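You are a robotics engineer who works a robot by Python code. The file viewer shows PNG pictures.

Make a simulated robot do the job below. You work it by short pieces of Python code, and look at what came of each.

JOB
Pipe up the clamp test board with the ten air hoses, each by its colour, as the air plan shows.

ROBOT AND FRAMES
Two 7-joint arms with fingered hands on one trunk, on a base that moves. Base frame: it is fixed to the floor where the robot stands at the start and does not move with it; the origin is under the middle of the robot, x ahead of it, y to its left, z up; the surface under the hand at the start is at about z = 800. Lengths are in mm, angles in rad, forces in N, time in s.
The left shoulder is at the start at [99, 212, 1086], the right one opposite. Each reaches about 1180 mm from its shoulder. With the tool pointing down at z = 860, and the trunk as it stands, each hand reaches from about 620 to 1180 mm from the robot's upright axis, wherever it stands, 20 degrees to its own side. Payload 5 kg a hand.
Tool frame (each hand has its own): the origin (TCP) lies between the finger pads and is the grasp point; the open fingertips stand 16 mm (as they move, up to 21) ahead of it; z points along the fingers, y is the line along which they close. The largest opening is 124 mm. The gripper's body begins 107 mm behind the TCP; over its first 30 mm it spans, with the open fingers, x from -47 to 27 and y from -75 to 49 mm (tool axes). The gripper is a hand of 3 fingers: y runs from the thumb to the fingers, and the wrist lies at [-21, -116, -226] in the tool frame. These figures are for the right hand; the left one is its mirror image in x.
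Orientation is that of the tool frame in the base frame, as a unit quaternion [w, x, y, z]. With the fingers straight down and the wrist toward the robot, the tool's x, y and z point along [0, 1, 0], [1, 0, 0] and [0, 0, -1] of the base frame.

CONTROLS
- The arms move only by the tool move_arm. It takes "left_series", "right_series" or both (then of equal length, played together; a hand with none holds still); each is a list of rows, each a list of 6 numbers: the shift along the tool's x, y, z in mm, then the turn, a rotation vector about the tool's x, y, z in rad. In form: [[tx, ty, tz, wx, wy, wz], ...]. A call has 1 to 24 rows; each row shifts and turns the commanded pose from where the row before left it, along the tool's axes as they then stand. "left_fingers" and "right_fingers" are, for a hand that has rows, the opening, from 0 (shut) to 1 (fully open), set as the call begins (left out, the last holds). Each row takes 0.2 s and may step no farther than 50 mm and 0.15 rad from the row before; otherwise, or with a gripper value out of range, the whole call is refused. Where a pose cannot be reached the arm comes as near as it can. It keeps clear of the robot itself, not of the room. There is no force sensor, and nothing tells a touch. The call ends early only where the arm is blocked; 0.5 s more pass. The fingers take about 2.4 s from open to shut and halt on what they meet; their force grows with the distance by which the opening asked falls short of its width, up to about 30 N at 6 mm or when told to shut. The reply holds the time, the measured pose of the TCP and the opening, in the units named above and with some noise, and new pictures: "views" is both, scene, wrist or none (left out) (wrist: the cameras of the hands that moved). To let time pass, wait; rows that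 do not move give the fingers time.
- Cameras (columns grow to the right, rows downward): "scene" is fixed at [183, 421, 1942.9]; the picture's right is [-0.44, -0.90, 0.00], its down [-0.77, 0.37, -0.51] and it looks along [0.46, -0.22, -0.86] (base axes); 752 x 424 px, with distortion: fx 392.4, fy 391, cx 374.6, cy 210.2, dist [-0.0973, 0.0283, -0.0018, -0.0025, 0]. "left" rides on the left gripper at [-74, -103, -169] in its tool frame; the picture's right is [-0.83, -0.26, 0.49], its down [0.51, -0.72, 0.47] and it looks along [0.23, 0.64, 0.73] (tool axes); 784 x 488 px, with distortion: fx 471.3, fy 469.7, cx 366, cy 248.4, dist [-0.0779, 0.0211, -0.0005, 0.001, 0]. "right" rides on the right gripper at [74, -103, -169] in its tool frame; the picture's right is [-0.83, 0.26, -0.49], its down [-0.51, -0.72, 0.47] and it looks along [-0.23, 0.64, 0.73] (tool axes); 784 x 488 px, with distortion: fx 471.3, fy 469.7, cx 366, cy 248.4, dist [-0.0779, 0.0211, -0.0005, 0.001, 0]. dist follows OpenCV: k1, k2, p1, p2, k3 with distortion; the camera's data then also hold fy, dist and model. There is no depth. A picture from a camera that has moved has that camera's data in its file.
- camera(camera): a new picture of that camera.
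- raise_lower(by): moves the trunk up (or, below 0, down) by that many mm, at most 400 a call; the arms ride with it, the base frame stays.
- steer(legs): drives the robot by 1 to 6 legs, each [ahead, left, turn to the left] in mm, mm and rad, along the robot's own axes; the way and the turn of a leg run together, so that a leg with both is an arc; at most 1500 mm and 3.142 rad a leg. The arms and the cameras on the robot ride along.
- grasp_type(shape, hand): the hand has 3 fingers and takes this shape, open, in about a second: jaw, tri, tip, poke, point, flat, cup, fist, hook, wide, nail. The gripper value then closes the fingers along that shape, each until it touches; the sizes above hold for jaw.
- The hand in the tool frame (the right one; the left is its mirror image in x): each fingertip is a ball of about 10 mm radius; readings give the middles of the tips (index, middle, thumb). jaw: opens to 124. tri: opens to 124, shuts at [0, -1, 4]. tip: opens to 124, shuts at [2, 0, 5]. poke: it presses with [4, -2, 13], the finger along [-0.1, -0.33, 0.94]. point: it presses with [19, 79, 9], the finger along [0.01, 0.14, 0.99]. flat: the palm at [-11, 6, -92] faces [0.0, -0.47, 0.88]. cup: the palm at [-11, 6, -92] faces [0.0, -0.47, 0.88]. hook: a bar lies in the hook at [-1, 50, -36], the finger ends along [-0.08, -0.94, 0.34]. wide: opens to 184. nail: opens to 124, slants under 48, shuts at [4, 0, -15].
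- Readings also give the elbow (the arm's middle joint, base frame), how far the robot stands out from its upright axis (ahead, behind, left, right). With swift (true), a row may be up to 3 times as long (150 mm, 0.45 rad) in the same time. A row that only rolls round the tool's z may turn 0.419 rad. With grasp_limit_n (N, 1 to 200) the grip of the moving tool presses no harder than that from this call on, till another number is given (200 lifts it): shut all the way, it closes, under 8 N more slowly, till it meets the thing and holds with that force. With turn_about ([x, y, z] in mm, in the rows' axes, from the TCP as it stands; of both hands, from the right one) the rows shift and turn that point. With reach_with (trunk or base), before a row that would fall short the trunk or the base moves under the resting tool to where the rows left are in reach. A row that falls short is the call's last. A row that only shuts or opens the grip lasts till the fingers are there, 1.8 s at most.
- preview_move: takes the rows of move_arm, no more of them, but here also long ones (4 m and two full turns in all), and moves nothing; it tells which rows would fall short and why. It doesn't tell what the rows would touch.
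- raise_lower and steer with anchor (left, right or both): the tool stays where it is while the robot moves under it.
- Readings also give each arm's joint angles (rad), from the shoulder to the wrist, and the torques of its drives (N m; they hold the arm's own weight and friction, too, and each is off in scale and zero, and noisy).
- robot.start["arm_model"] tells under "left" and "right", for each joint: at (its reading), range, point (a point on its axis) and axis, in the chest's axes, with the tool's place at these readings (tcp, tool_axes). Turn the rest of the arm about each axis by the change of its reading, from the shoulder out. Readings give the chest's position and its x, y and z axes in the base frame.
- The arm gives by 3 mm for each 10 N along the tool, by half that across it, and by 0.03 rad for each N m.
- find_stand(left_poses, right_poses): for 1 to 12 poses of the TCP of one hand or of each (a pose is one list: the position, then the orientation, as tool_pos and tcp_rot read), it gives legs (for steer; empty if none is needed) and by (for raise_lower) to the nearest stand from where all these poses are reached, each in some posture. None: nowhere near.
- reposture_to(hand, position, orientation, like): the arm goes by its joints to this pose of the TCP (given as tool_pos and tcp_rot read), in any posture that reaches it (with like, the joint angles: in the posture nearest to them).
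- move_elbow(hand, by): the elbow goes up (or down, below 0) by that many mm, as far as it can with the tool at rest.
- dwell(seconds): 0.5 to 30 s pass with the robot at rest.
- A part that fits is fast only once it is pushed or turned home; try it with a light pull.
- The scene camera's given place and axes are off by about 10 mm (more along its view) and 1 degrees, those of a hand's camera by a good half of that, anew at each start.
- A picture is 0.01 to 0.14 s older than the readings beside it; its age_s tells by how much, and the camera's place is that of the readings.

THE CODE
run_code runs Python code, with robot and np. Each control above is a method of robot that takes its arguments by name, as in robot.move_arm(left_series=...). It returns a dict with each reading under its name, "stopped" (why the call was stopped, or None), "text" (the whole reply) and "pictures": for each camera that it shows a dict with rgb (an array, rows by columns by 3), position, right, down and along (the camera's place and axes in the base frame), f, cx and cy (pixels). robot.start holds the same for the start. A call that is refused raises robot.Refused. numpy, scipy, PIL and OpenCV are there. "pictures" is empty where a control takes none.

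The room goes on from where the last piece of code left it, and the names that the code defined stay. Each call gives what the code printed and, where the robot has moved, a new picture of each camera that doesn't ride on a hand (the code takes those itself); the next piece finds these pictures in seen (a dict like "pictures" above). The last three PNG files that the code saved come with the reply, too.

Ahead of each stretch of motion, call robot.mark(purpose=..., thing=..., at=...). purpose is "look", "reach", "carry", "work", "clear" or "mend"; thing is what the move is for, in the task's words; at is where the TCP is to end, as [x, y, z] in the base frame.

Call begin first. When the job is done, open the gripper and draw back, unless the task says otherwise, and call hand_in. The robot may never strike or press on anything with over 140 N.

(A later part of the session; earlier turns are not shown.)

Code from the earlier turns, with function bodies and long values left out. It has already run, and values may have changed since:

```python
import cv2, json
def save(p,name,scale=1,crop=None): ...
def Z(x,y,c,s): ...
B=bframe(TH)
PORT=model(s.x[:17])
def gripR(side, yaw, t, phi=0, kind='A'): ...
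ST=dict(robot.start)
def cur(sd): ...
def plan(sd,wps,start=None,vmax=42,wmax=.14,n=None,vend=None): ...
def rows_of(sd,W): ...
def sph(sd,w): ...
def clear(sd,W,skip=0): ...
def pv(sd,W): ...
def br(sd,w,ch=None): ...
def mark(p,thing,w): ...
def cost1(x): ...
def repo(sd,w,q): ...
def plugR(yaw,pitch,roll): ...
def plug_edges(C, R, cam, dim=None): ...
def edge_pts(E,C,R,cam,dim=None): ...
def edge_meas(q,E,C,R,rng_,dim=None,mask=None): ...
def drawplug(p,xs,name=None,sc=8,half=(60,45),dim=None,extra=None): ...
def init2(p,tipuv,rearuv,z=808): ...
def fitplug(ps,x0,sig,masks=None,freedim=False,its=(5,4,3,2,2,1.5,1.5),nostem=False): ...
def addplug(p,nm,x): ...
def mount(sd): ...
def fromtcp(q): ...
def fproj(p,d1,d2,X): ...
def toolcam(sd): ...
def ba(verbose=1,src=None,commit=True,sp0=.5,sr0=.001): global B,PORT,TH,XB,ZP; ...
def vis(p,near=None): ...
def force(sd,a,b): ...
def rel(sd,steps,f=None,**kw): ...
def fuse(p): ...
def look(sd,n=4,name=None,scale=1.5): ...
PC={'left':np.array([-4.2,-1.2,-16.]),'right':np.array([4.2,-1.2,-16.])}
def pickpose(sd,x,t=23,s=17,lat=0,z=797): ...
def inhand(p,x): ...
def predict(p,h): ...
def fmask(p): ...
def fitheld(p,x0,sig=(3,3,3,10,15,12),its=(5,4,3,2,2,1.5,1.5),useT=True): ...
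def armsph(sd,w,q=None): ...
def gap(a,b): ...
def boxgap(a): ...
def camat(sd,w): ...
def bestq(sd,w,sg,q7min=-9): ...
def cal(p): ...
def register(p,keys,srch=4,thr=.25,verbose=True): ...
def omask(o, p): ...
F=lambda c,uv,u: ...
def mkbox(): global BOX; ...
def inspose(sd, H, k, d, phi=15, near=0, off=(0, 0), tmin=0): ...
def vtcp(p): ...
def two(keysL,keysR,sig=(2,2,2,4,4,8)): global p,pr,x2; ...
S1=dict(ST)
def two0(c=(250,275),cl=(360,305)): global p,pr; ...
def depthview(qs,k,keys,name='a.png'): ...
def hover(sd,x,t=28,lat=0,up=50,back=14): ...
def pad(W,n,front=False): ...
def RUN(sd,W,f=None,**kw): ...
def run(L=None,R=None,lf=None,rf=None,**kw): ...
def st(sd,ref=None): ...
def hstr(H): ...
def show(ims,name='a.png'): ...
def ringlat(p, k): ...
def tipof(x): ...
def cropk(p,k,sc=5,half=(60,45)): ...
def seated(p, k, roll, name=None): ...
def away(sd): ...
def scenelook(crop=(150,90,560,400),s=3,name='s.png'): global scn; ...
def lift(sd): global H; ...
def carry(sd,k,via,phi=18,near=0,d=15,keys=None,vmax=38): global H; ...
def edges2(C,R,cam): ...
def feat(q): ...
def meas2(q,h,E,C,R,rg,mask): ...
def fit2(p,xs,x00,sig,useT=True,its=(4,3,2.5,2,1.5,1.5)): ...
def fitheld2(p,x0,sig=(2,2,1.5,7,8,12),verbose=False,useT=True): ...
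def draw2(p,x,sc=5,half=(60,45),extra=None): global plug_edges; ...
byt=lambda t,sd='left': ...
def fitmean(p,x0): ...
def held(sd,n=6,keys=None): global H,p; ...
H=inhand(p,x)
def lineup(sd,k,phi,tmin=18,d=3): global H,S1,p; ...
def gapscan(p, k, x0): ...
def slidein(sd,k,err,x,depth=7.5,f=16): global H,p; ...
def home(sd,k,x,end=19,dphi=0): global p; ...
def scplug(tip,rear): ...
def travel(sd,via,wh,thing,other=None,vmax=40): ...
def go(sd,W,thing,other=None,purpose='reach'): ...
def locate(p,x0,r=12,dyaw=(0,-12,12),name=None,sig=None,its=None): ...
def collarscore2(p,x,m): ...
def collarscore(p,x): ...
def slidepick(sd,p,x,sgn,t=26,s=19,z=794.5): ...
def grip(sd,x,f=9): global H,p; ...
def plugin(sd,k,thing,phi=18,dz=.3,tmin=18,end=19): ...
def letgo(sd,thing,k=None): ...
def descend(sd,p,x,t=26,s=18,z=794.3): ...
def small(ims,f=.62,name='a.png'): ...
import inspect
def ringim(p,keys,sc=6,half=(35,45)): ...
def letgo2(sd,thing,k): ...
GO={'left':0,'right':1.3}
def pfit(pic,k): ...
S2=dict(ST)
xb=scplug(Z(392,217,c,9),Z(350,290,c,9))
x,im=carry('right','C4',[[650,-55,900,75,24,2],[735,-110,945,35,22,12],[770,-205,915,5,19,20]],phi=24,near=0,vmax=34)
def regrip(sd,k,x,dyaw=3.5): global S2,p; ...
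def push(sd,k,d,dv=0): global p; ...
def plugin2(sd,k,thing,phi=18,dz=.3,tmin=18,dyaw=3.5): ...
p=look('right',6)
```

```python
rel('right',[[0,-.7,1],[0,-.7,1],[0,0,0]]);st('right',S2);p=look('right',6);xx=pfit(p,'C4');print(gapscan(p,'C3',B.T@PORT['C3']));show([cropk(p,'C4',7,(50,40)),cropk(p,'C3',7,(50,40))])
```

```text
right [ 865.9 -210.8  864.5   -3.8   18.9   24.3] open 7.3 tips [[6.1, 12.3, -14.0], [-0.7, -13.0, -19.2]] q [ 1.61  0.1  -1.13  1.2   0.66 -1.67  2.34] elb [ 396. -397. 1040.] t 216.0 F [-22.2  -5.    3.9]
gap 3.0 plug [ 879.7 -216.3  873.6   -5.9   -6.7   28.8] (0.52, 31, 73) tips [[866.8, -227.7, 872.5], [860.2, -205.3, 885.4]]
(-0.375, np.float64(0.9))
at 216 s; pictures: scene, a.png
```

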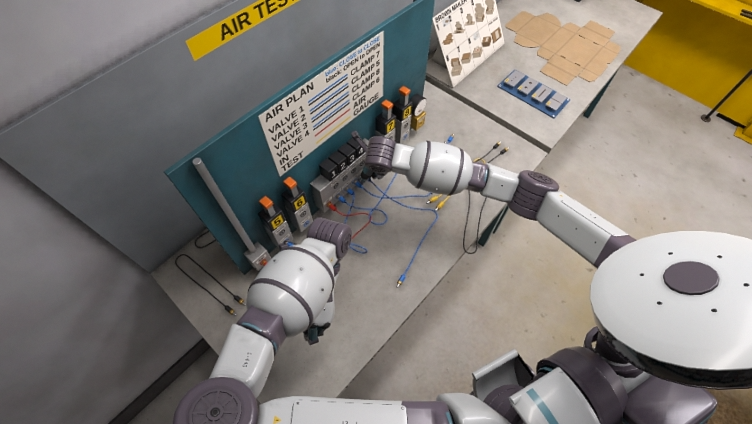

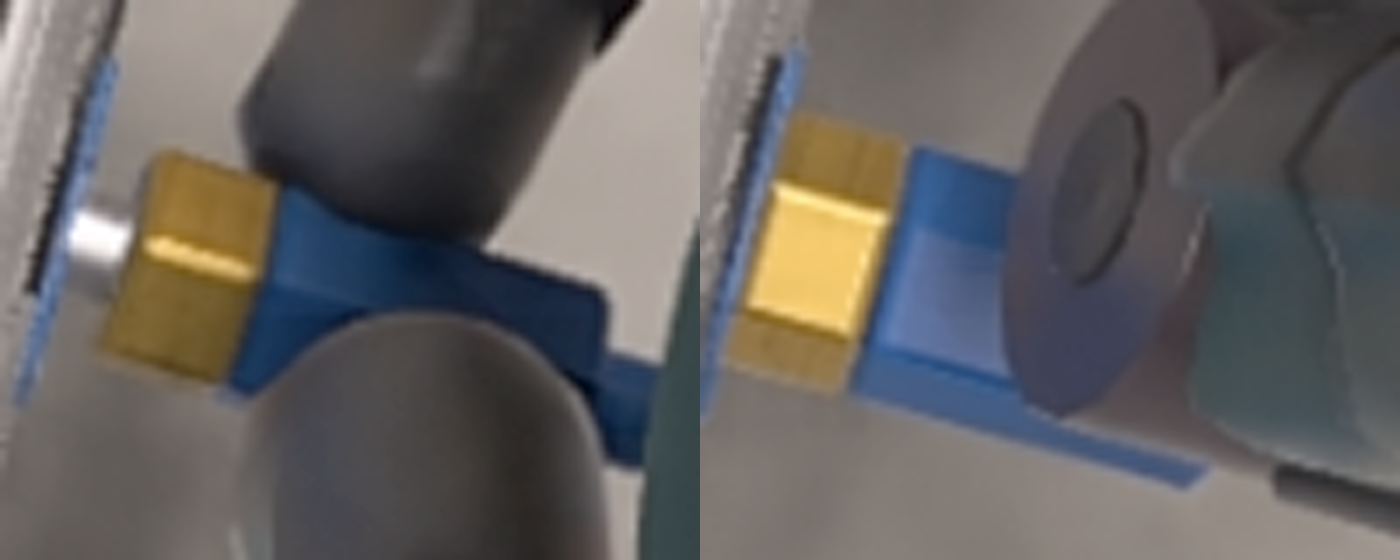

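```python
def behind(sd,k,g):
    global p,S2
    pp,RR=vtcp(p);pc=B.T@(pp+RR@PC[sd]);P5=B.T@PORT[k];F=force(sd,S2,ST)[0];back=np.clip(-F[0]*.27,0,8);pc[0]+=back
    o=B.T@ringlat(p,k)[0];o=o if np.linalg.norm(o)<3.5 else 0*o
    tgt=np.r_[P5[0]-g-38,P5[1]+o[1],P5[2]+.8];d=tgt-pc;print('shift',d.round(1));d[0]+=back
    if back>2: rel(sd,[[-back,0,0]]);back=0
    rel(sd,[[-back,0,0],[-.5,0,0],d*[.35,.2,.2]+[.5,0,0],d*[.4,.5,.5],d*[.25,.3,.3]],.14,grasp_limit_n=200);S2=dict(ST)
    rel(sd,[[0,0,0]],.025);st(sd,S2);p=look(sd,6);g=gapscan(p,k,P5);xx=pfit(p,k);return g,cropk(p,k,6,(70,45)),xx
mark('mend','blue hose plug into CLOSE of valve 4',cur('right')+[-22,0,-4,0,0,0])
g,im,xx=behind('right','C4',3);show([im])
```

```text
shift [-28.7  -0.2  -4.2]
right [ 842.4 -211.6  856.9   -3.8   18.7   24.3] open 3.8 tips [[7.4, 10.6, -15.1], [3.5, -13.2, -18.7]] q [ 1.57  0.14 -1.13  1.3   0.65 -1.7   2.37] elb [ 378. -416. 1027.] t 220.6 F [-3.2 -0.   1.5]
gap 4.125 plug [ 879.  -216.4  875.1    1.8    1.    27.1] (0.4, 48, 73) tips [[844.5, -227.9, 867.5], [841.0, -206.9, 879.2]]
at 221 s; pictures: scene, a.png
```

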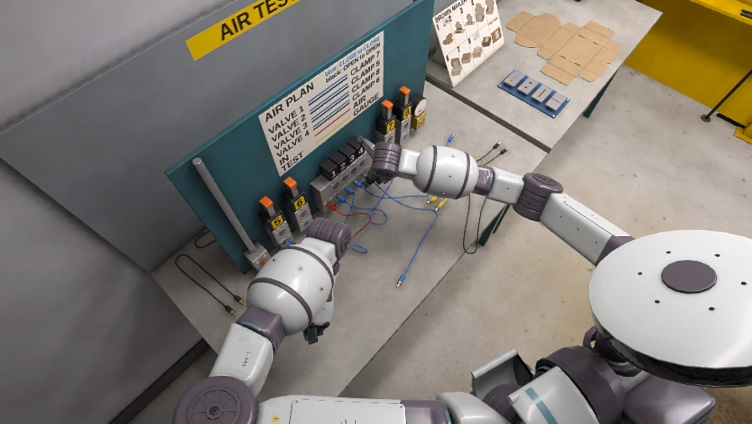

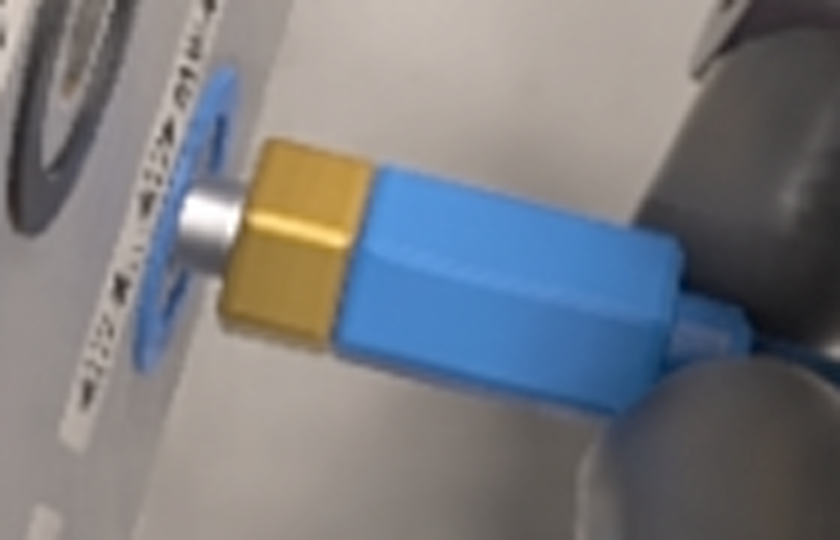

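```python
mark('work','blue hose plug into CLOSE of valve 4',cur('right')+[10,0,0,0,0,0])
rel('right',[[1.5,.6,.7],[3.5,.4,.5],[4,0,0],[3.5,0,0],[3,0,0],[2.5,0,0]]);st('right',S2);p=look('right',6);xx=pfit(p,'C4');print(gapscan(p,'C3',B.T@PORT['C3']));show([cropk(p,'C4',7,(60,40)),cropk(p,'C3',7,(50,40))])
```

```text
right [ 859.6 -208.7  855.4   -3.7   18.8   24.3] open 4.5 tips [[6.1, 11.4, -13.4], [0.2, -13.8, -17.2]] q [ 1.6   0.11 -1.14  1.24  0.66 -1.67  2.35] elb [ 389. -406. 1039.] t 222.3 F [-8.4 -0.6 -2.9]
gap 0.125 plug [ 884.7 -216.9  875.     2.    10.6  -35.2] (0.28, 40, 73) tips [[860.8, -225.3, 864.8], [855.4, -202.6, 876.7]]
(0.375, np.float64(0.9))
at 222 s; pictures: scene, a.png
```

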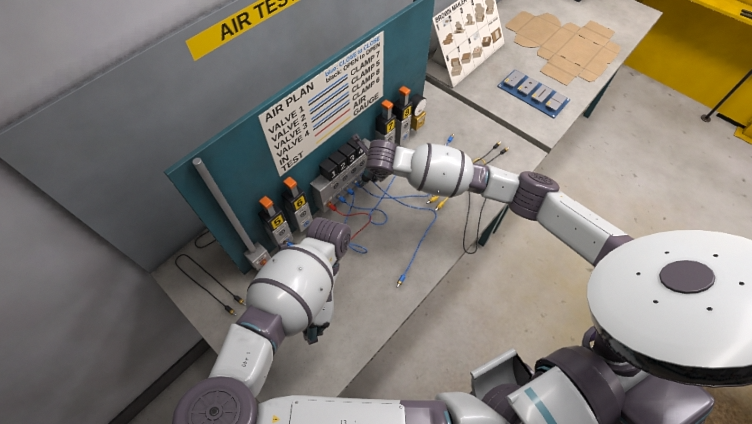

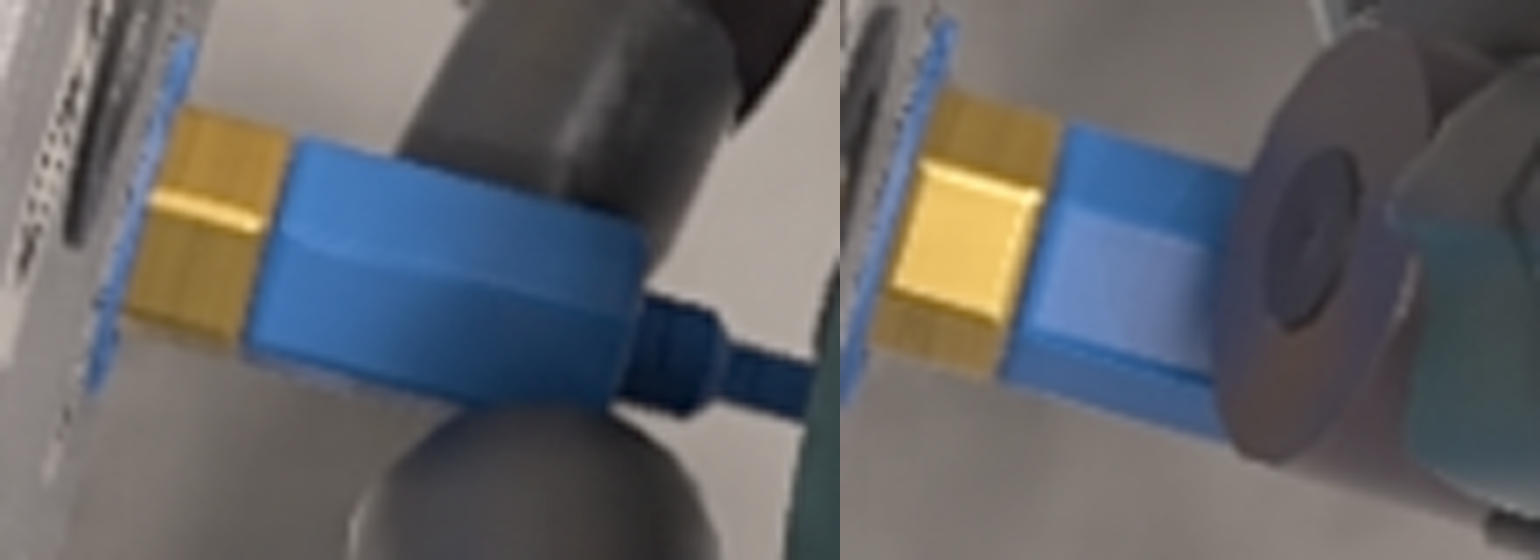

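```python
mark('clear','blue hose plug in CLOSE of valve 4',cur('right')+[-30,0,40,0,0,0])
rel('right',[[0,0,0],[-3,-1,1],[-4,-1,2]],.16);st('right')
q=look('right',6);print(gapscan(q,'C4',B.T@PORT['C4']),gapscan(q,'C3',B.T@PORT['C3']))
scenelook((370,190,470,300),8,'s.png');show([cropk(q,'C4',6,(70,50))])
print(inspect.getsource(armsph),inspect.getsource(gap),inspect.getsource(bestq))
```

```text
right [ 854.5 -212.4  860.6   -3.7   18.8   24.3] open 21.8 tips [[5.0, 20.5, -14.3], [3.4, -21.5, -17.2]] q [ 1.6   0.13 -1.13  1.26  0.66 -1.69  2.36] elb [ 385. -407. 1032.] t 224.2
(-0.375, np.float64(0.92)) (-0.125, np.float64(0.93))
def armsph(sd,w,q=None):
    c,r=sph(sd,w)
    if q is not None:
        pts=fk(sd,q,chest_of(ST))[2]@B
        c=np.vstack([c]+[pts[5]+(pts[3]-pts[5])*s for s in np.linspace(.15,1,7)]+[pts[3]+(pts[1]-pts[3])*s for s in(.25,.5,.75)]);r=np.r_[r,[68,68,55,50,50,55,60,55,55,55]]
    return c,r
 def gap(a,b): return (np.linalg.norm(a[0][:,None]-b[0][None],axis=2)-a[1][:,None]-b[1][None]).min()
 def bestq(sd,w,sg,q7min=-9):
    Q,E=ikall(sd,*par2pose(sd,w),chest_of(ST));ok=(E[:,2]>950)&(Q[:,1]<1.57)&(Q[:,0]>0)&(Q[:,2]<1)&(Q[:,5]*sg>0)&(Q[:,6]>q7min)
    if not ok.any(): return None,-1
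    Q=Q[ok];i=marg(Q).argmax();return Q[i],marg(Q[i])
at 224 s; pictures: scene, s.png, a.png
```

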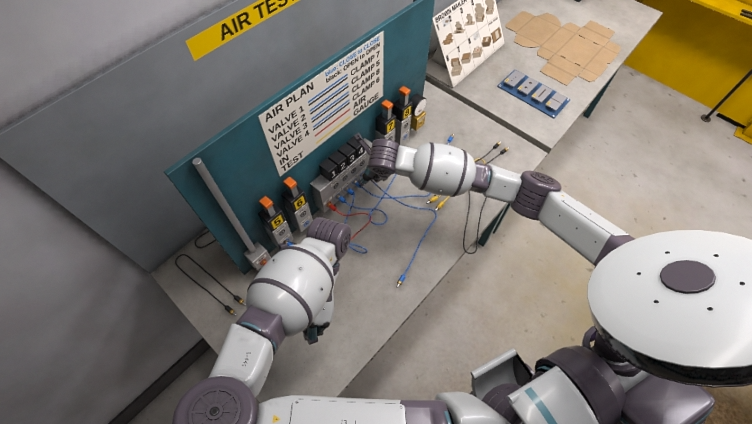

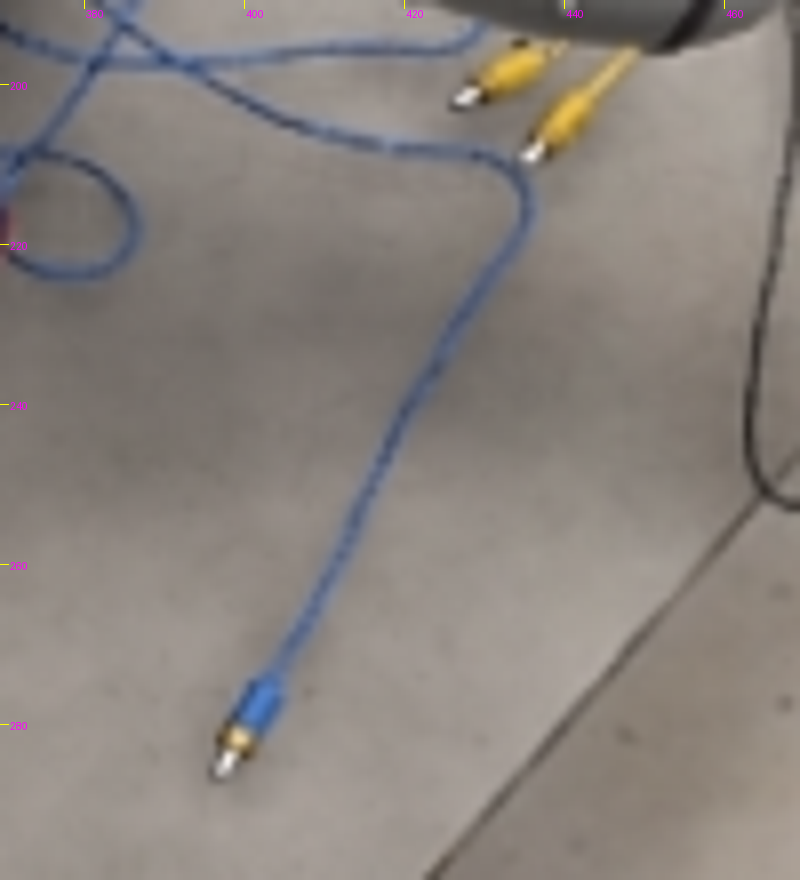

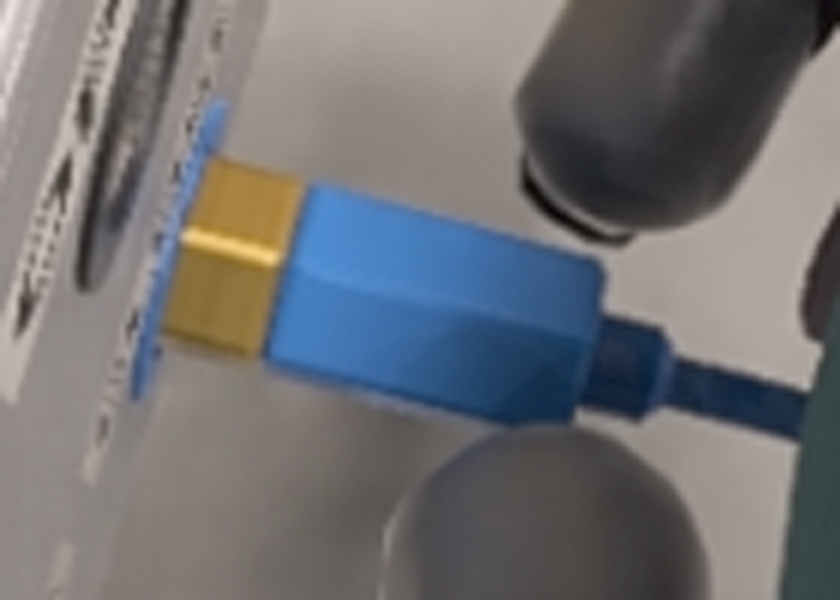

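```python
xb4=xb.copy();c=(370,190);xb3=scplug(Z(218,775,c,8),Z(267,680,c,8));print(xb3.round(1))
wh=hover('left',xb3,26);print(wh.round(),br('left',wh))
park=np.array([470,-730,1050,90,25,0.]);print(br('right',park))
wl=pickpose('left',xb4,26,s=18,z=794.5);ql_,_=bestq('left',wl,1);qr_,_=bestq('right',park,-1);print('gap to left at far plug',gap(armsph('left',wl,ql_),armsph('right',park,qr_)))
w,wa=away('right');Wr=plan('right',[wa,[730,-330,980,15,22,12],[560,-600,1040,65,25,0],park],start=w,vmax=45,wmax=.148)
w=cur('left');w[3]=(w[3]+180)%360-180
Wl=plan('left',[[580,60,930,90,26,0],wh+[0,0,30,0,0,0],wh],start=w,vmax=40,wmax=.148)
go('left',Wl,'loose plug of the blue hose from valve 4',other=Wr)
p=look('left',6,'b.png',1.3);x=locate(p,xb3,14);show([drawplug(p,[x],sc=5,half=(70,45))])
```

```text
[552.9 -24.3 805.4 104.9   0.    0. ]
[559. -51. 844. 105.  26.   0.]  | 0.51 [ 2.1  0.6 -2.   1.7  2.2 -1.5 -1.5] ez 1020..1359 | 0.51 [ 2.1  0.6 -2.   1.7 -0.9  1.5  1.7] ez 1020..1359
 | 0.84 [ 1.6  1.4 -1.   1.5  2.  -1.2 -0.2] ez 956..1315 | 0.21 [ 2.7  1.3 -2.3  1.5 -0.8  1.   2.8] ez 956..1315
gap to left at far plug 188.55671614257014
19 (np.float64(28.3), 'row', 0, 'sph', 3, 'box', 2) 191 left hand would fall short: row 17 (row 17: the arm would meet the other arm; short by 9.0 mm and 0.017 rad; another posture of the arm reaches the last pose; with reach_with the robot looks for a place from which the rows are in reach)
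Traceback (most recent call last):
  File "code131", line 8, in <module>
    go('left',Wl,'loose plug of the blue hose from valve 4',other=Wr)
    ~~^^^^^^^^^^^^^^^^^^^^^^^^^^^^^^^^^^^^^^^^^^^^^^^^^^^^^^^^^^^^^^^
  File "code78", line 16, in go
    if not t.startswith('every') or c[0]<5 or g<20: raise RuntimeError('path')
                                                    ^^^^^^^^^^^^^^^^^^^^^^^^^^
RuntimeError: path
at 224 s; pictures: scene
```

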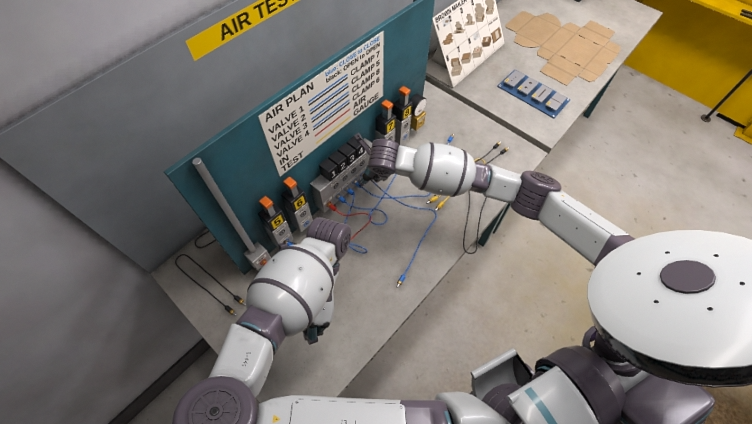

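```python
def go(sd,W,thing,other=None,purpose='reach'):
    o='left' if sd=='right' else 'right';c=clear(sd,W[1:],2)
    if other is None:
        g=min(gap(sph(sd,w),armsph(o,cur(o),np.array(ST[o+'_joint angles']))) for w in W);t=pv(sd,W)
    else:
        n=max(len(W),len(other))-1;W=pad(W,n,True);other=pad(other,n);g=min(gap(sph(sd,a),sph(o,b)) for a,b in zip(W,other))
        I=np.unique(np.linspace(0,n,min(25,n+1)).round().astype(int));t=robot.preview_move(**{sd+'_series':rows_of(sd,W[I]),o+'_series':rows_of(o,other[I])})['text'];c=min(c,clear(o,other[1:],2),key=lambda c:c[0])
    print(len(W),c,round(g),t.split('\n')[0])
    if not t.startswith('every') or c[0]<5 or g<20: raise RuntimeError('path')
    mark(purpose,thing,W[-1])
    if other is None: RUN(sd,W)
    else: run(*((W,other) if sd=='left' else (other,W)));st(o)
    st(sd)
go('left',Wl,'loose plug of the blue hose from valve 4',other=Wr)
p=look('left',6,'b.png',1.3);x=locate(p,xb3,14);show([drawplug(p,[x],sc=5,half=(70,45))])
```

```text
19 (np.float64(28.3), 'row', 0, 'sph', 3, 'box', 2) 191 every row is in reach
right [ 471.2 -728.8 1052.6   90.    24.6   -0. ] open 21.8 tips [[5.0, 20.5, -14.3], [3.4, -21.5, -17.2]] q [ 1.48  1.34 -0.83  1.52  1.97 -1.19 -0.17] elb [ -59. -698. 1176.] t 228.2
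left [ 558.1  -50.9  843.7 -255.1   26.5   -0.2] open 24.6 tips [[-5.0, 21.9, -14.9], [-1.7, -22.7, -17.5]] q [ 2.15  0.59 -2.13  1.69 -0.84  1.45  1.63] elb [ 621.  241. 1257.] t 228.2
plug [550.5 -21.5 805.4 100.5   0.   -0.3] (0.32, 43, 73) collar 0.95
at 228 s; pictures: scene, b.png, a.png
```

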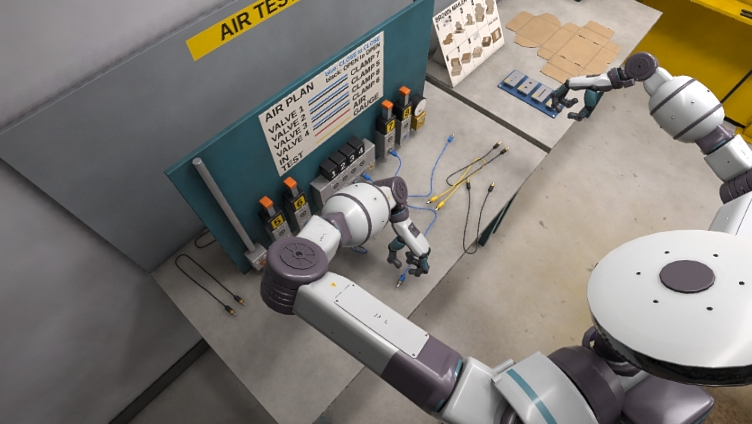

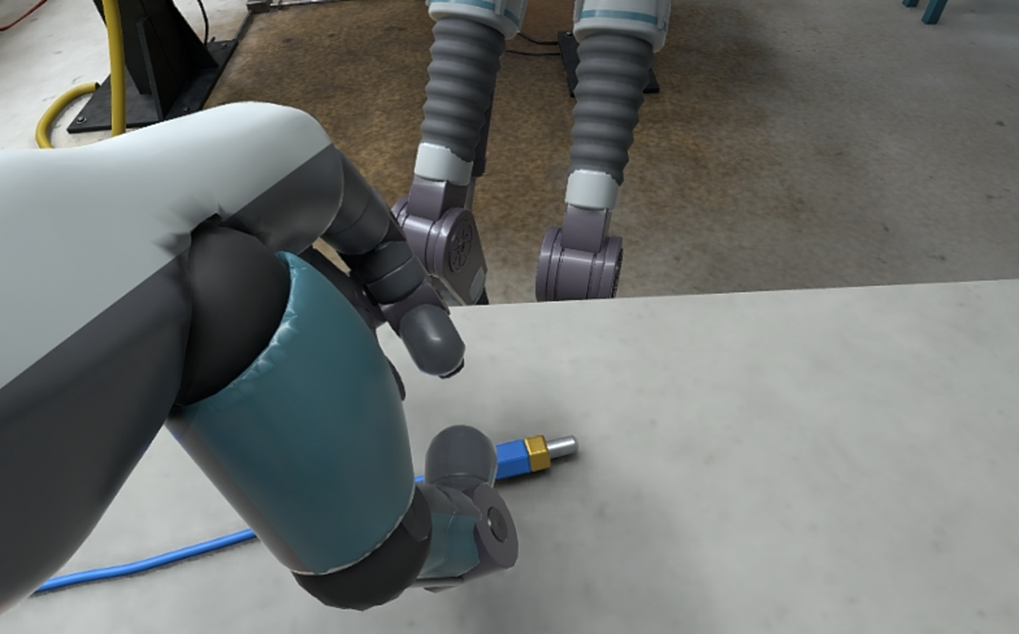

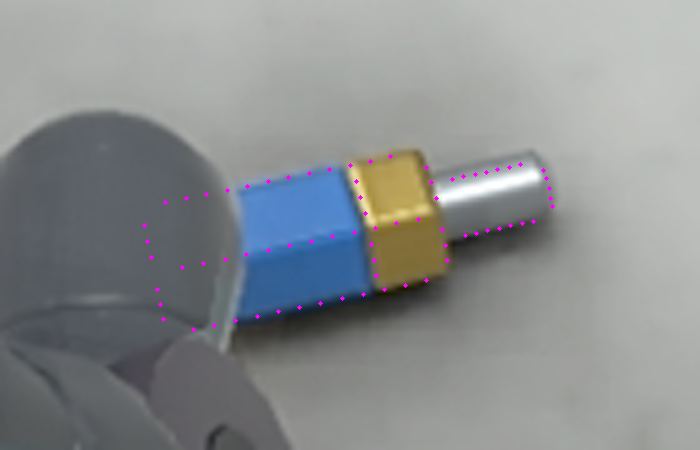

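```python
mark('reach','loose plug of the blue hose from valve 4',pickpose('left',x,26,s=18,z=794.3))
descend('left',p,x);i1=grip('left',x)
mark('carry','blue hose from valve 4 to CLOSE of clamp 6',inspose('left',H,'C6',15,20,tmin=18))
i2=lift('left')
x,im=carry('left','C6',[[580,-20,900,85,24,2],[690,35,950,35,21,12],[765,43,925,5,19,18]],phi=20,near=0,vmax=36)
save(p,'b.png',1.3);show([i1,i2,im])
```

```text
left [ 552.3  -37.1  794.4 -258.9   25.9    0.1] open 24.6 tips [[-5.0, 21.9, -14.9], [-3.1, -23.7, -16.5]] q [ 2.09  0.57 -2.18  1.68 -0.9   1.41  1.56] elb [ 621.  233. 1233.] t 229.5 F [ 2.1 -1.4  5.1]
left [ 552.3  -37.   794.  -258.9   25.9    0.1] open 10.2 tips [[-6.6, 12.3, -15.3], [-2.9, -17.9, -16.8]] q [ 2.09  0.57 -2.18  1.68 -0.9   1.41  1.56] elb [ 621.  233. 1233.] t 230.8
gripped [552.  -21.4 805.5  99.6  -0.3  -0.9] (0.47, 34, 73) H [-18.4  -2.7  -3.9] t 26.1 yaw -1.4
left [ 553.2  -35.1  818.9 -259.    25.8    0. ] open 6.2 tips [[-5.2, 11.1, -13.8], [-2.6, -16.7, -17.1]] q [ 2.13  0.58 -2.16  1.71 -0.89  1.43  1.58] elb [ 620.  241. 1246.] t 231.9
held [553.6 -20.8 830.   97.3   7.    0.2] z/pitch 830.2/8.1, 829.8/5.9 sc 0.80 d [14.4 16.6] H [-18.7  -3.3  -3.6] t 18.8 yaw -3.7
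17 (np.float64(22.9), 'row', 14, 'sph', 13, 'box', 13) 545 every row is in reach
left [840.2  39.1 867.2   3.7  17.6  19.9] open 4.3 tips [[-5.2, 11.1, -13.8], [-4.2, -15.0, -16.0]] q [ 2.27  0.84 -2.16  1.75 -1.82  1.38 -0.03] elb [ 583.  361. 1290.] t 235.6
held [856.8  42.7 875.6   5.7   1.7 -21.7] z/pitch 875.9/3.5, 875.2/-0.1 sc 0.88 d [14.3 16.4] H [-18.9  -0.9  -2.9] t 15.3 yaw 1.3
tip [868.8  43.9 875.9] port [883.5  42.9 874.3]
at 236 s; pictures: scene, b.png, a.png
```

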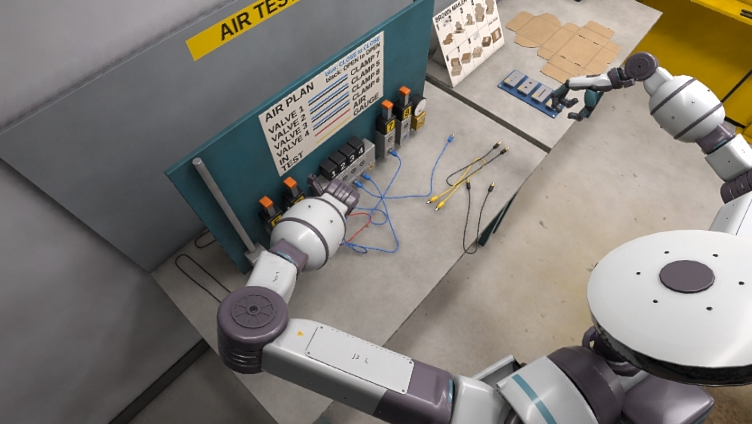

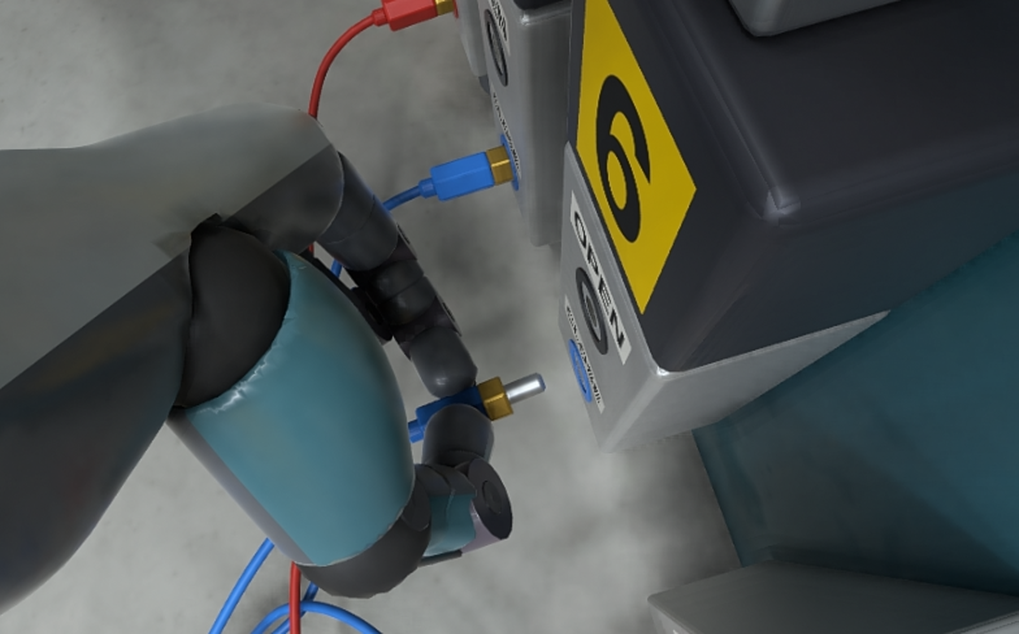

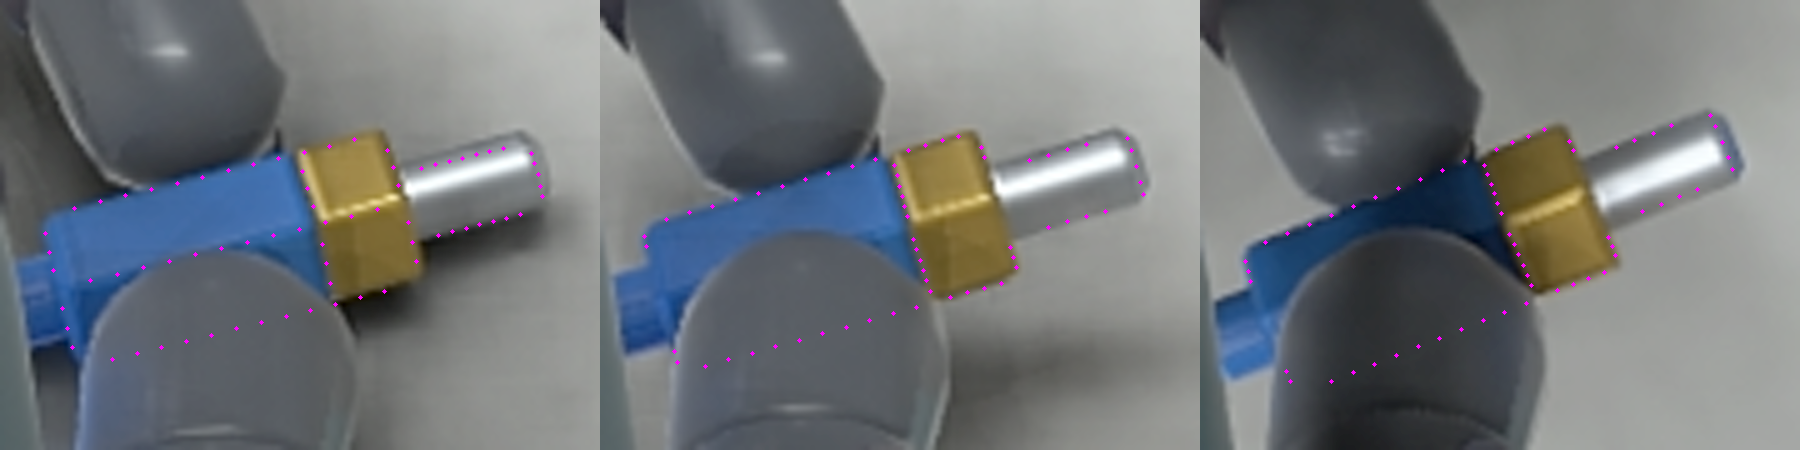

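```python
def push2(sd,k,d,dv=0,dz=0):
    global p
    rel(sd,[[d*f,dv*h,dz*h] for f,h in zip((.08,.2,.23,.2,.16,.13),(.6,.4,0,0,0,0))]);st(sd,S2);p=look(sd,6);g=gapscan(p,k,B.T@PORT[k]);print('home gap',g);return g,cropk(p,k)
def plugin3(sd,k,thing,phi=18,dz=.3,tmin=18):
    global S2
    mark('work',thing,inspose(sd,H,k,-8,phi,tmin=tmin))
    err,i0,x=lineup(sd,k,phi,tmin);err[2]+=dz;err[0]+=GO[sd]
    if np.abs(err[1:]).max()>3: show([i0]);raise RuntimeError('line-up doubtful')
    x,i1=slidein(sd,k,err,x,7.5);g=(B.T@PORT[k])[0]-x[0]
    if g+GO[sd]>8.5: show([i0,i1]);raise RuntimeError('not entered')
    S2=dict(S1);g,i2,xx=behind(sd,k,g);i2=cropk(p,k)
    pp,RR=vtcp(p);pc=B.T@(pp+RR@PC[sd]);P5=B.T@PORT[k];o=B.T@ringlat(p,k)[0];o=o if np.linalg.norm(o)<3.5 else 0*o;e=P5+o+[0,0,.5]-pc;print('pc to axis',e.round(1))
    if g[0]+GO[sd]>9.5 or g[1]<.4 or ST[sd+'_opening']>7.5 or abs(xx[3])>6: show([i0,i1,i2]);raise RuntimeError('regrip doubtful')
    g,i3=push2(sd,k,e[0]-(21 if sd=='left' else 23),np.clip(e[1]*.5+xx[3]*.25,-2,2),np.clip(e[2],-1.5,1.5))
    show([cv2.resize(i,None,fx=.65,fy=.65,interpolation=cv2.INTER_AREA) for i in [i0,i1,i2,i3]])
def behind(sd,k,g):
    global p,S2
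    pp,RR=vtcp(p);pc=B.T@(pp+RR@PC[sd]);P5=B.T@PORT[k];F=force(sd,S2,ST)[0];back=np.clip(-F[0]*.27,0,8)
    o=B.T@ringlat(p,k)[0];o=o if np.linalg.norm(o)<3.5 else 0*o
    tgt=np.r_[P5[0]-g-38,P5[1]+o[1],P5[2]+1];d=tgt-pc;print('shift',d.round(1),'back',round(back,1))
    if back>2.5: rel(sd,[[-back,0,0]]);back=0
    rel(sd,[[-back-.3,0,0],d*[.3,.2,.2]+[.3,0,0],d*[.45,.5,.5],d*[.25,.3,.3]],.14,grasp_limit_n=200);S2=dict(ST)
    rel(sd,[[0,0,0]],.025);st(sd,S2);p=look(sd,6);g=gapscan(p,k,P5);xx=pfit(p,k);return g,cropk(p,k,6,(70,45)),xx
plugin3('left','C6','blue hose plug into CLOSE of clamp 6',phi=20)
```

```text
clear (np.float64(15.2), 'row', 0, 'sph', 13, 'box', 13)
left [851.3  41.8 863.2  -1.3  18.4  19.7] open 5.1 tips [[-5.2, 11.1, -13.8], [-3.7, -15.6, -16.1]] q [ 2.28  0.84 -2.19  1.74 -1.85  1.33 -0.11] elb [ 584.  363. 1292.] t 236.5
ring [-0.   0.6  0.1] 0.27 21.25 tip [880.4  43.1 872.5] pred [880.5  43.5 872.5] to go [3.1 0.4 1.9] 0.8
left [860.   42.  865.1  -1.3  18.4  19.9] open 4.2 tips [[-5.2, 11.1, -13.8], [-3.7, -14.6, -17.1]] q [ 2.28  0.84 -2.19  1.71 -1.84  1.32 -0.13] elb [ 581.  361. 1293.] t 237.7 F [-3.2 -0.3 -2. ]
gap 7.0 0.98 slip -0.8
shift [-20.5  -3.4  -5.2] back 0.9
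left [840.1  39.  861.2  -1.4  18.4  19.9] open 4.0 tips [[-5.7, 10.0, -14.8], [-3.0, -12.3, -17.0]] q [ 2.28  0.85 -2.19  1.76 -1.86  1.34 -0.08] elb [ 580.  366. 1290.] t 240.3 F [-1.8 -0.3 -0.6]
gap 6.75 plug [876.   43.6 873.7   3.1  -0.4  36. ] (0.29, 53, 73) tips [[841.1, 54.0, 872.8], [837.3, 33.5, 881.6]]
pc to axis [44.9 -0.3 -1.6]
left [860.1  39.9 863.5  -1.3  18.6  19.9] open 4.4 tips [[-6.3, 11.4, -13.0], [-1.3, -14.2, -16.3]] q [ 2.27  0.83 -2.17  1.7  -1.85  1.33 -0.13] elb [ 585.  357. 1288.] t 241.9 F [-9.3  1.7  2.3]
home gap (6.5, np.float64(0.98))
at 242 s; pictures: scene, a.png
```

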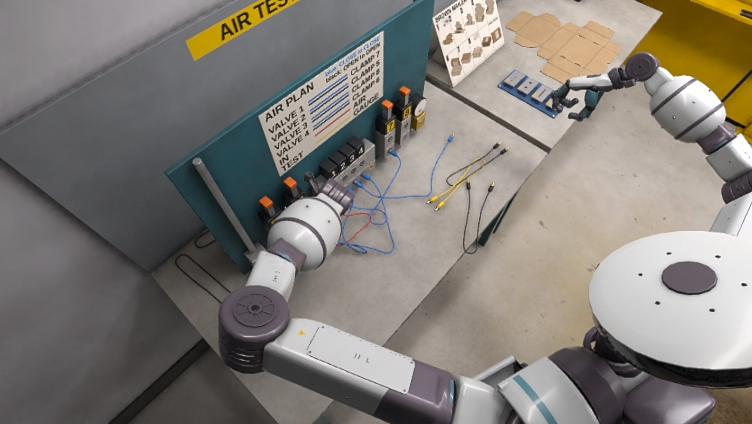

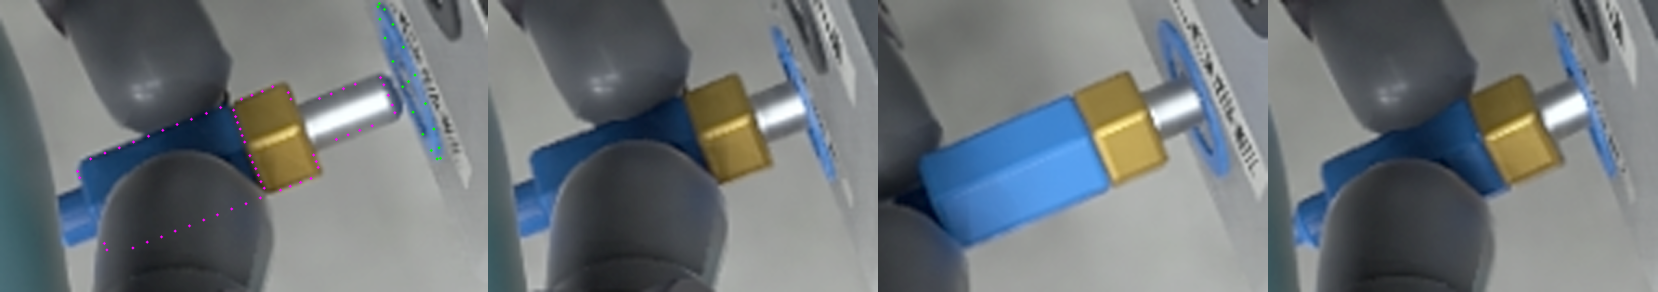

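```python
def regrip(sd,k,g,dyaw=2.5,dz=.3,s=24.5):
    global p,S2
    sg=1 if sd=='left' else -1
    pp,RR=vtcp(p);pc=B.T@(pp+RR@PC[sd]);P5=B.T@PORT[k];F=force(sd,S2,ST)[0];back=np.clip(-F[0]*.27,0,8);pc[0]+=back
    o=B.T@ringlat(p,k)[0];o=o if np.linalg.norm(o)<3.5 else 0*o
    w=vis(p,0);w2=w.copy();w2[3]=sg*dyaw;w2[4]=max(w[4],18.5)
    tgt=np.r_[P5[0]-g-s,P5[1]+o[1]-.6*sg,P5[2]+dz];d=np.r_[tgt-pc-B.T@(gripR(sd,*w2[3:])-gripR(sd,*w[3:]))@PC[sd],(w2-w)[3:]];print('shift',d.round(1))
    b=np.r_[back+.5,0,0,0,0,0]
    rel(sd,[-b,(d+b)*[.5,.4,.4,.4,.4,.4],(d+b)*[.5,.6,.6,.6,.6,.6]],.13,grasp_limit_n=200);S2=dict(ST)
    rel(sd,[[0,0,0]],.025);st(sd,S2);p=look(sd,6);g=gapscan(p,k,P5);xx=pfit(p,k)
    pp,RR=vtcp(p);e=P5+o+[0,0,dz]-B.T@(pp+RR@PC[sd]);print('pc to axis',e.round(1))
    return g,cropk(p,k),xx,e
mark('mend','blue hose plug into CLOSE of clamp 6',cur('left')+[-6,0,-4,0,0,0])
g,im,xx,e=regrip('left','C6',6.5);show([im])
```

```text
shift [-8.5 -1.4 -4.1  3.8  0.   0. ]
left [856.4  38.4 855.2   2.5  18.2  20.1] open 8.4 tips [[-5.8, 11.6, -16.2], [-3.1, -13.4, -17.5]] q [ 2.25  0.82 -2.17  1.7  -1.84  1.34 -0.06] elb [ 587.  350. 1286.] t 244.3 F [ 0.3 -0.1 -2.1]
gap 6.25 plug [877.1  43.6 874.7  -4.5  -1.2 -25. ] (0.37, 31, 73) tips [[855.5, 54.4, 867.2], [853.6, 31.0, 876.2]]
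pc to axis [29.3  1.4  4.5]
at 244 s; pictures: scene, a.png
```

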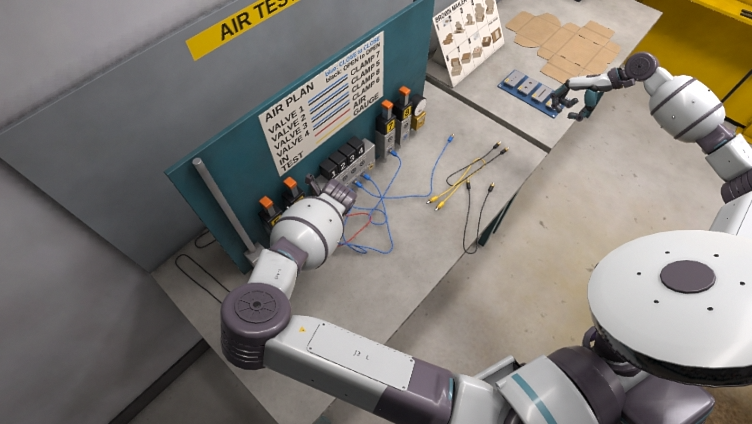

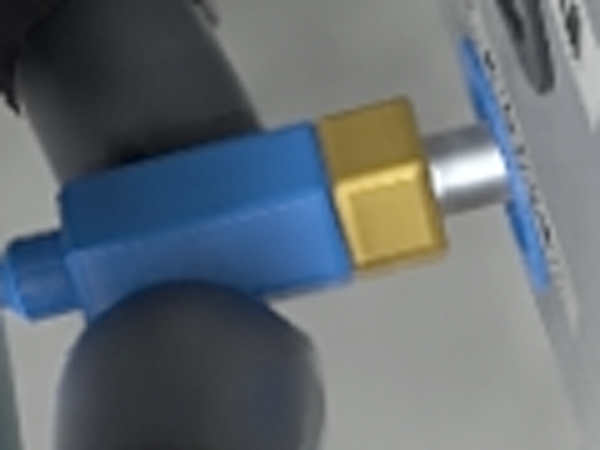

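```python
def pcerr(sd,k,dz=.3):
    global p
    p=look(sd,6);P5=B.T@PORT[k];o=B.T@ringlat(p,k)[0];o=o if np.linalg.norm(o)<3.5 else 0*o
    pp,RR=vtcp(p);e=P5+o+[0,0,dz]-B.T@(pp+RR@PC[sd]);xx=pfit(p,k);print('pc to axis',e.round(1));return e,xx
mark('work','blue hose plug into CLOSE of clamp 6',cur('left')+[7,0,4,0,0,0])
rel('left',[[0,0,2],[0,0,2]]);st('left',S2);e,xx=pcerr('left','C6');show([cropk(p,'C6')])
```

```text
left [856.7  37.7 857.9   2.7  18.4  20.2] open 7.0 tips [[-5.5, 11.5, -14.5], [-3.1, -13.4, -17.5]] q [ 2.26  0.83 -2.17  1.7  -1.83  1.35 -0.06] elb [ 586.  354. 1285.] t 245.2 F [-1.1  0.1 -4.9]
gap 5.625 plug [877.5  44.1 875.1  -5.5  -2.4  34.1] (0.36, 31, 73) tips [[856.2, 54.3, 868.1], [854.0, 31.5, 878.6]]
pc to axis [28.9  0.8  2.1]
at 245 s; pictures: scene, a.png
```

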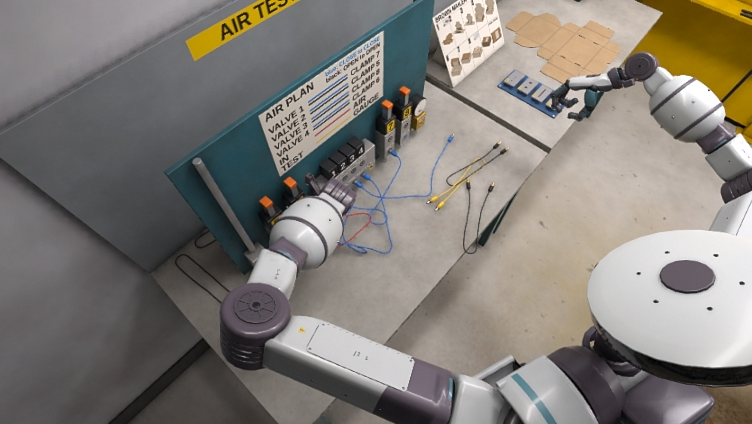

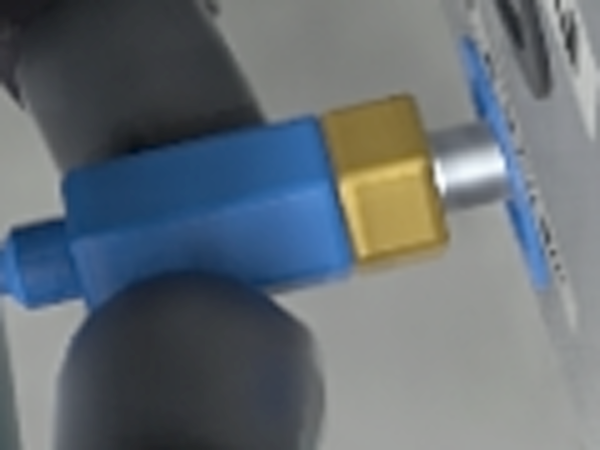

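```python
rel('left',[[-.5,0,.3],[-.5,0,.4]],.12);S2=dict(ST);st('left')
rel('left',[[0,0,0]],.025);st('left',S2);e,xx=pcerr('left','C6');show([cropk(p,'C6')])
```

```text
left [854.8  37.2 858.8   2.2  18.4  19.9] open 14.8 tips [[-4.4, 16.0, -15.4], [-3.4, -18.5, -17.3]] q [ 2.26  0.83 -2.17  1.71 -1.84  1.35 -0.06] elb [ 587.  352. 1288.] t 246.8
left [856.1  37.5 859.5   2.5  18.4  20.1] open 9.6 tips [[-6.6, 13.6, -15.1], [-1.3, -12.4, -19.9]] q [ 2.26  0.83 -2.16  1.71 -1.83  1.35 -0.06] elb [ 589.  352. 1285.] t 247.7 F [4.1 0.5 1.7]
gap 6.75 plug [876.6  44.4 874.5  -5.6  -1.   12.4] (0.45, 38, 94) tips [[857.2, 56.4, 870.5], [851.7, 32.7, 882.1]]
pc to axis [28.7  1.2 -0.1]
at 248 s; pictures: scene, a.png
```

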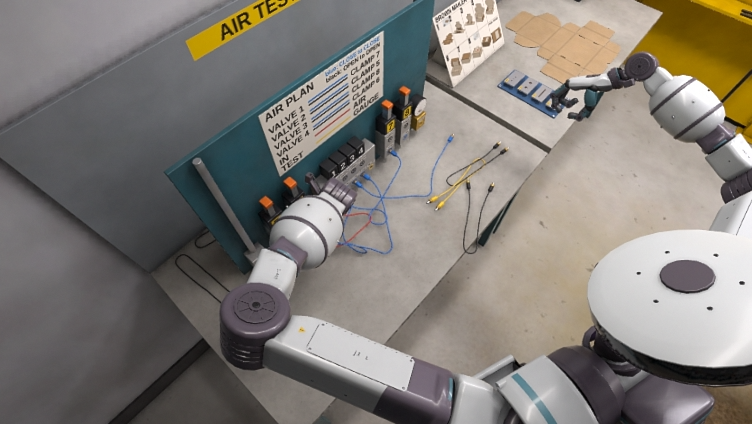

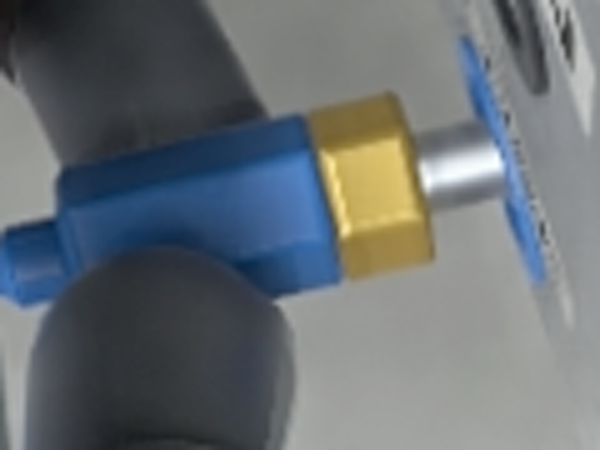

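```python
g,im=push2('left','C6',6.75+11,-2.2,0);xx=pfit(p,'C6');show([im])
```

```text
left [865.   36.4 860.    2.6  18.6  19.9] open 9.5 tips [[-5.1, 15.2, -15.2], [-0.9, -11.6, -20.1]] q [ 2.25  0.82 -2.16  1.67 -1.83  1.35 -0.08] elb [ 586.  347. 1283.] t 249.4 F [-17.8   0.1  -5.1]
home gap (0.875, np.float64(0.99))
gap 0.875 plug [882.8  42.5 873.8  -1.5  -0.3  50. ] (0.37, 24, 73) tips [[863.8, 56.4, 870.0], [859.4, 32.2, 882.3]]
at 249 s; pictures: scene, a.png
```

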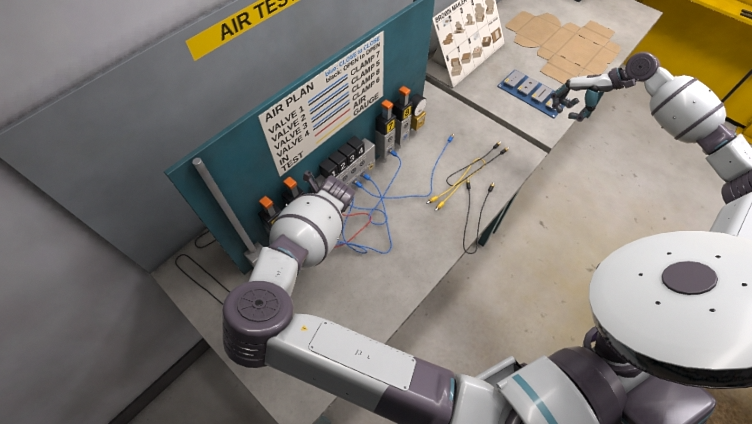

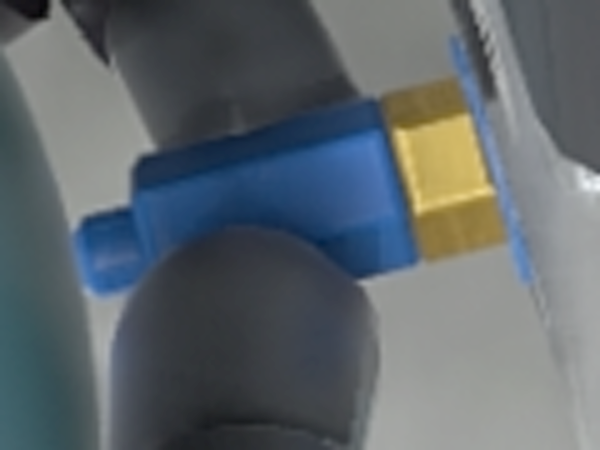

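```python
q=letgo2('left','blue hose plug in CLOSE of clamp 6','C6')
scenelook((410,110,530,260),7,'s.png')
wh=hover('left',xb4,26)
travel('left',[[730,-120,985,-15,23,10],[750,-450,960,-60,26,0]],wh,'loose plug of the blue hose from valve 3',vmax=45)
p=look('left',6,'b.png',1.3);x=locate(p,xb4,14);show([drawplug(p,[x],sc=5,half=(70,45))])
```

```text
pull [6.5 1.5 0.7] open 24.0 released gap (1.375, np.float64(1.0))
20 (np.float64(23.0), 'row', 0, 'sph', 13, 'box', 13) 174 every row is in reach
left [ 782.6 -588.3  844.1  -76.4   26.2   -0. ] open 24.1 tips [[-5.3, 21.7, -13.8], [-3.5, -23.4, -16.7]] q [ 1.86 -0.11 -1.74  0.91 -2.41  1.1  -1.04] elb [ 540.  -80. 1142.] t 256.1
plug [ 787.5 -617.7  805.4  -75.5    0.1   -0.3] (0.38, 41, 73) collar 0.97
at 256 s; pictures: scene, s.png, b.png, a.png
```

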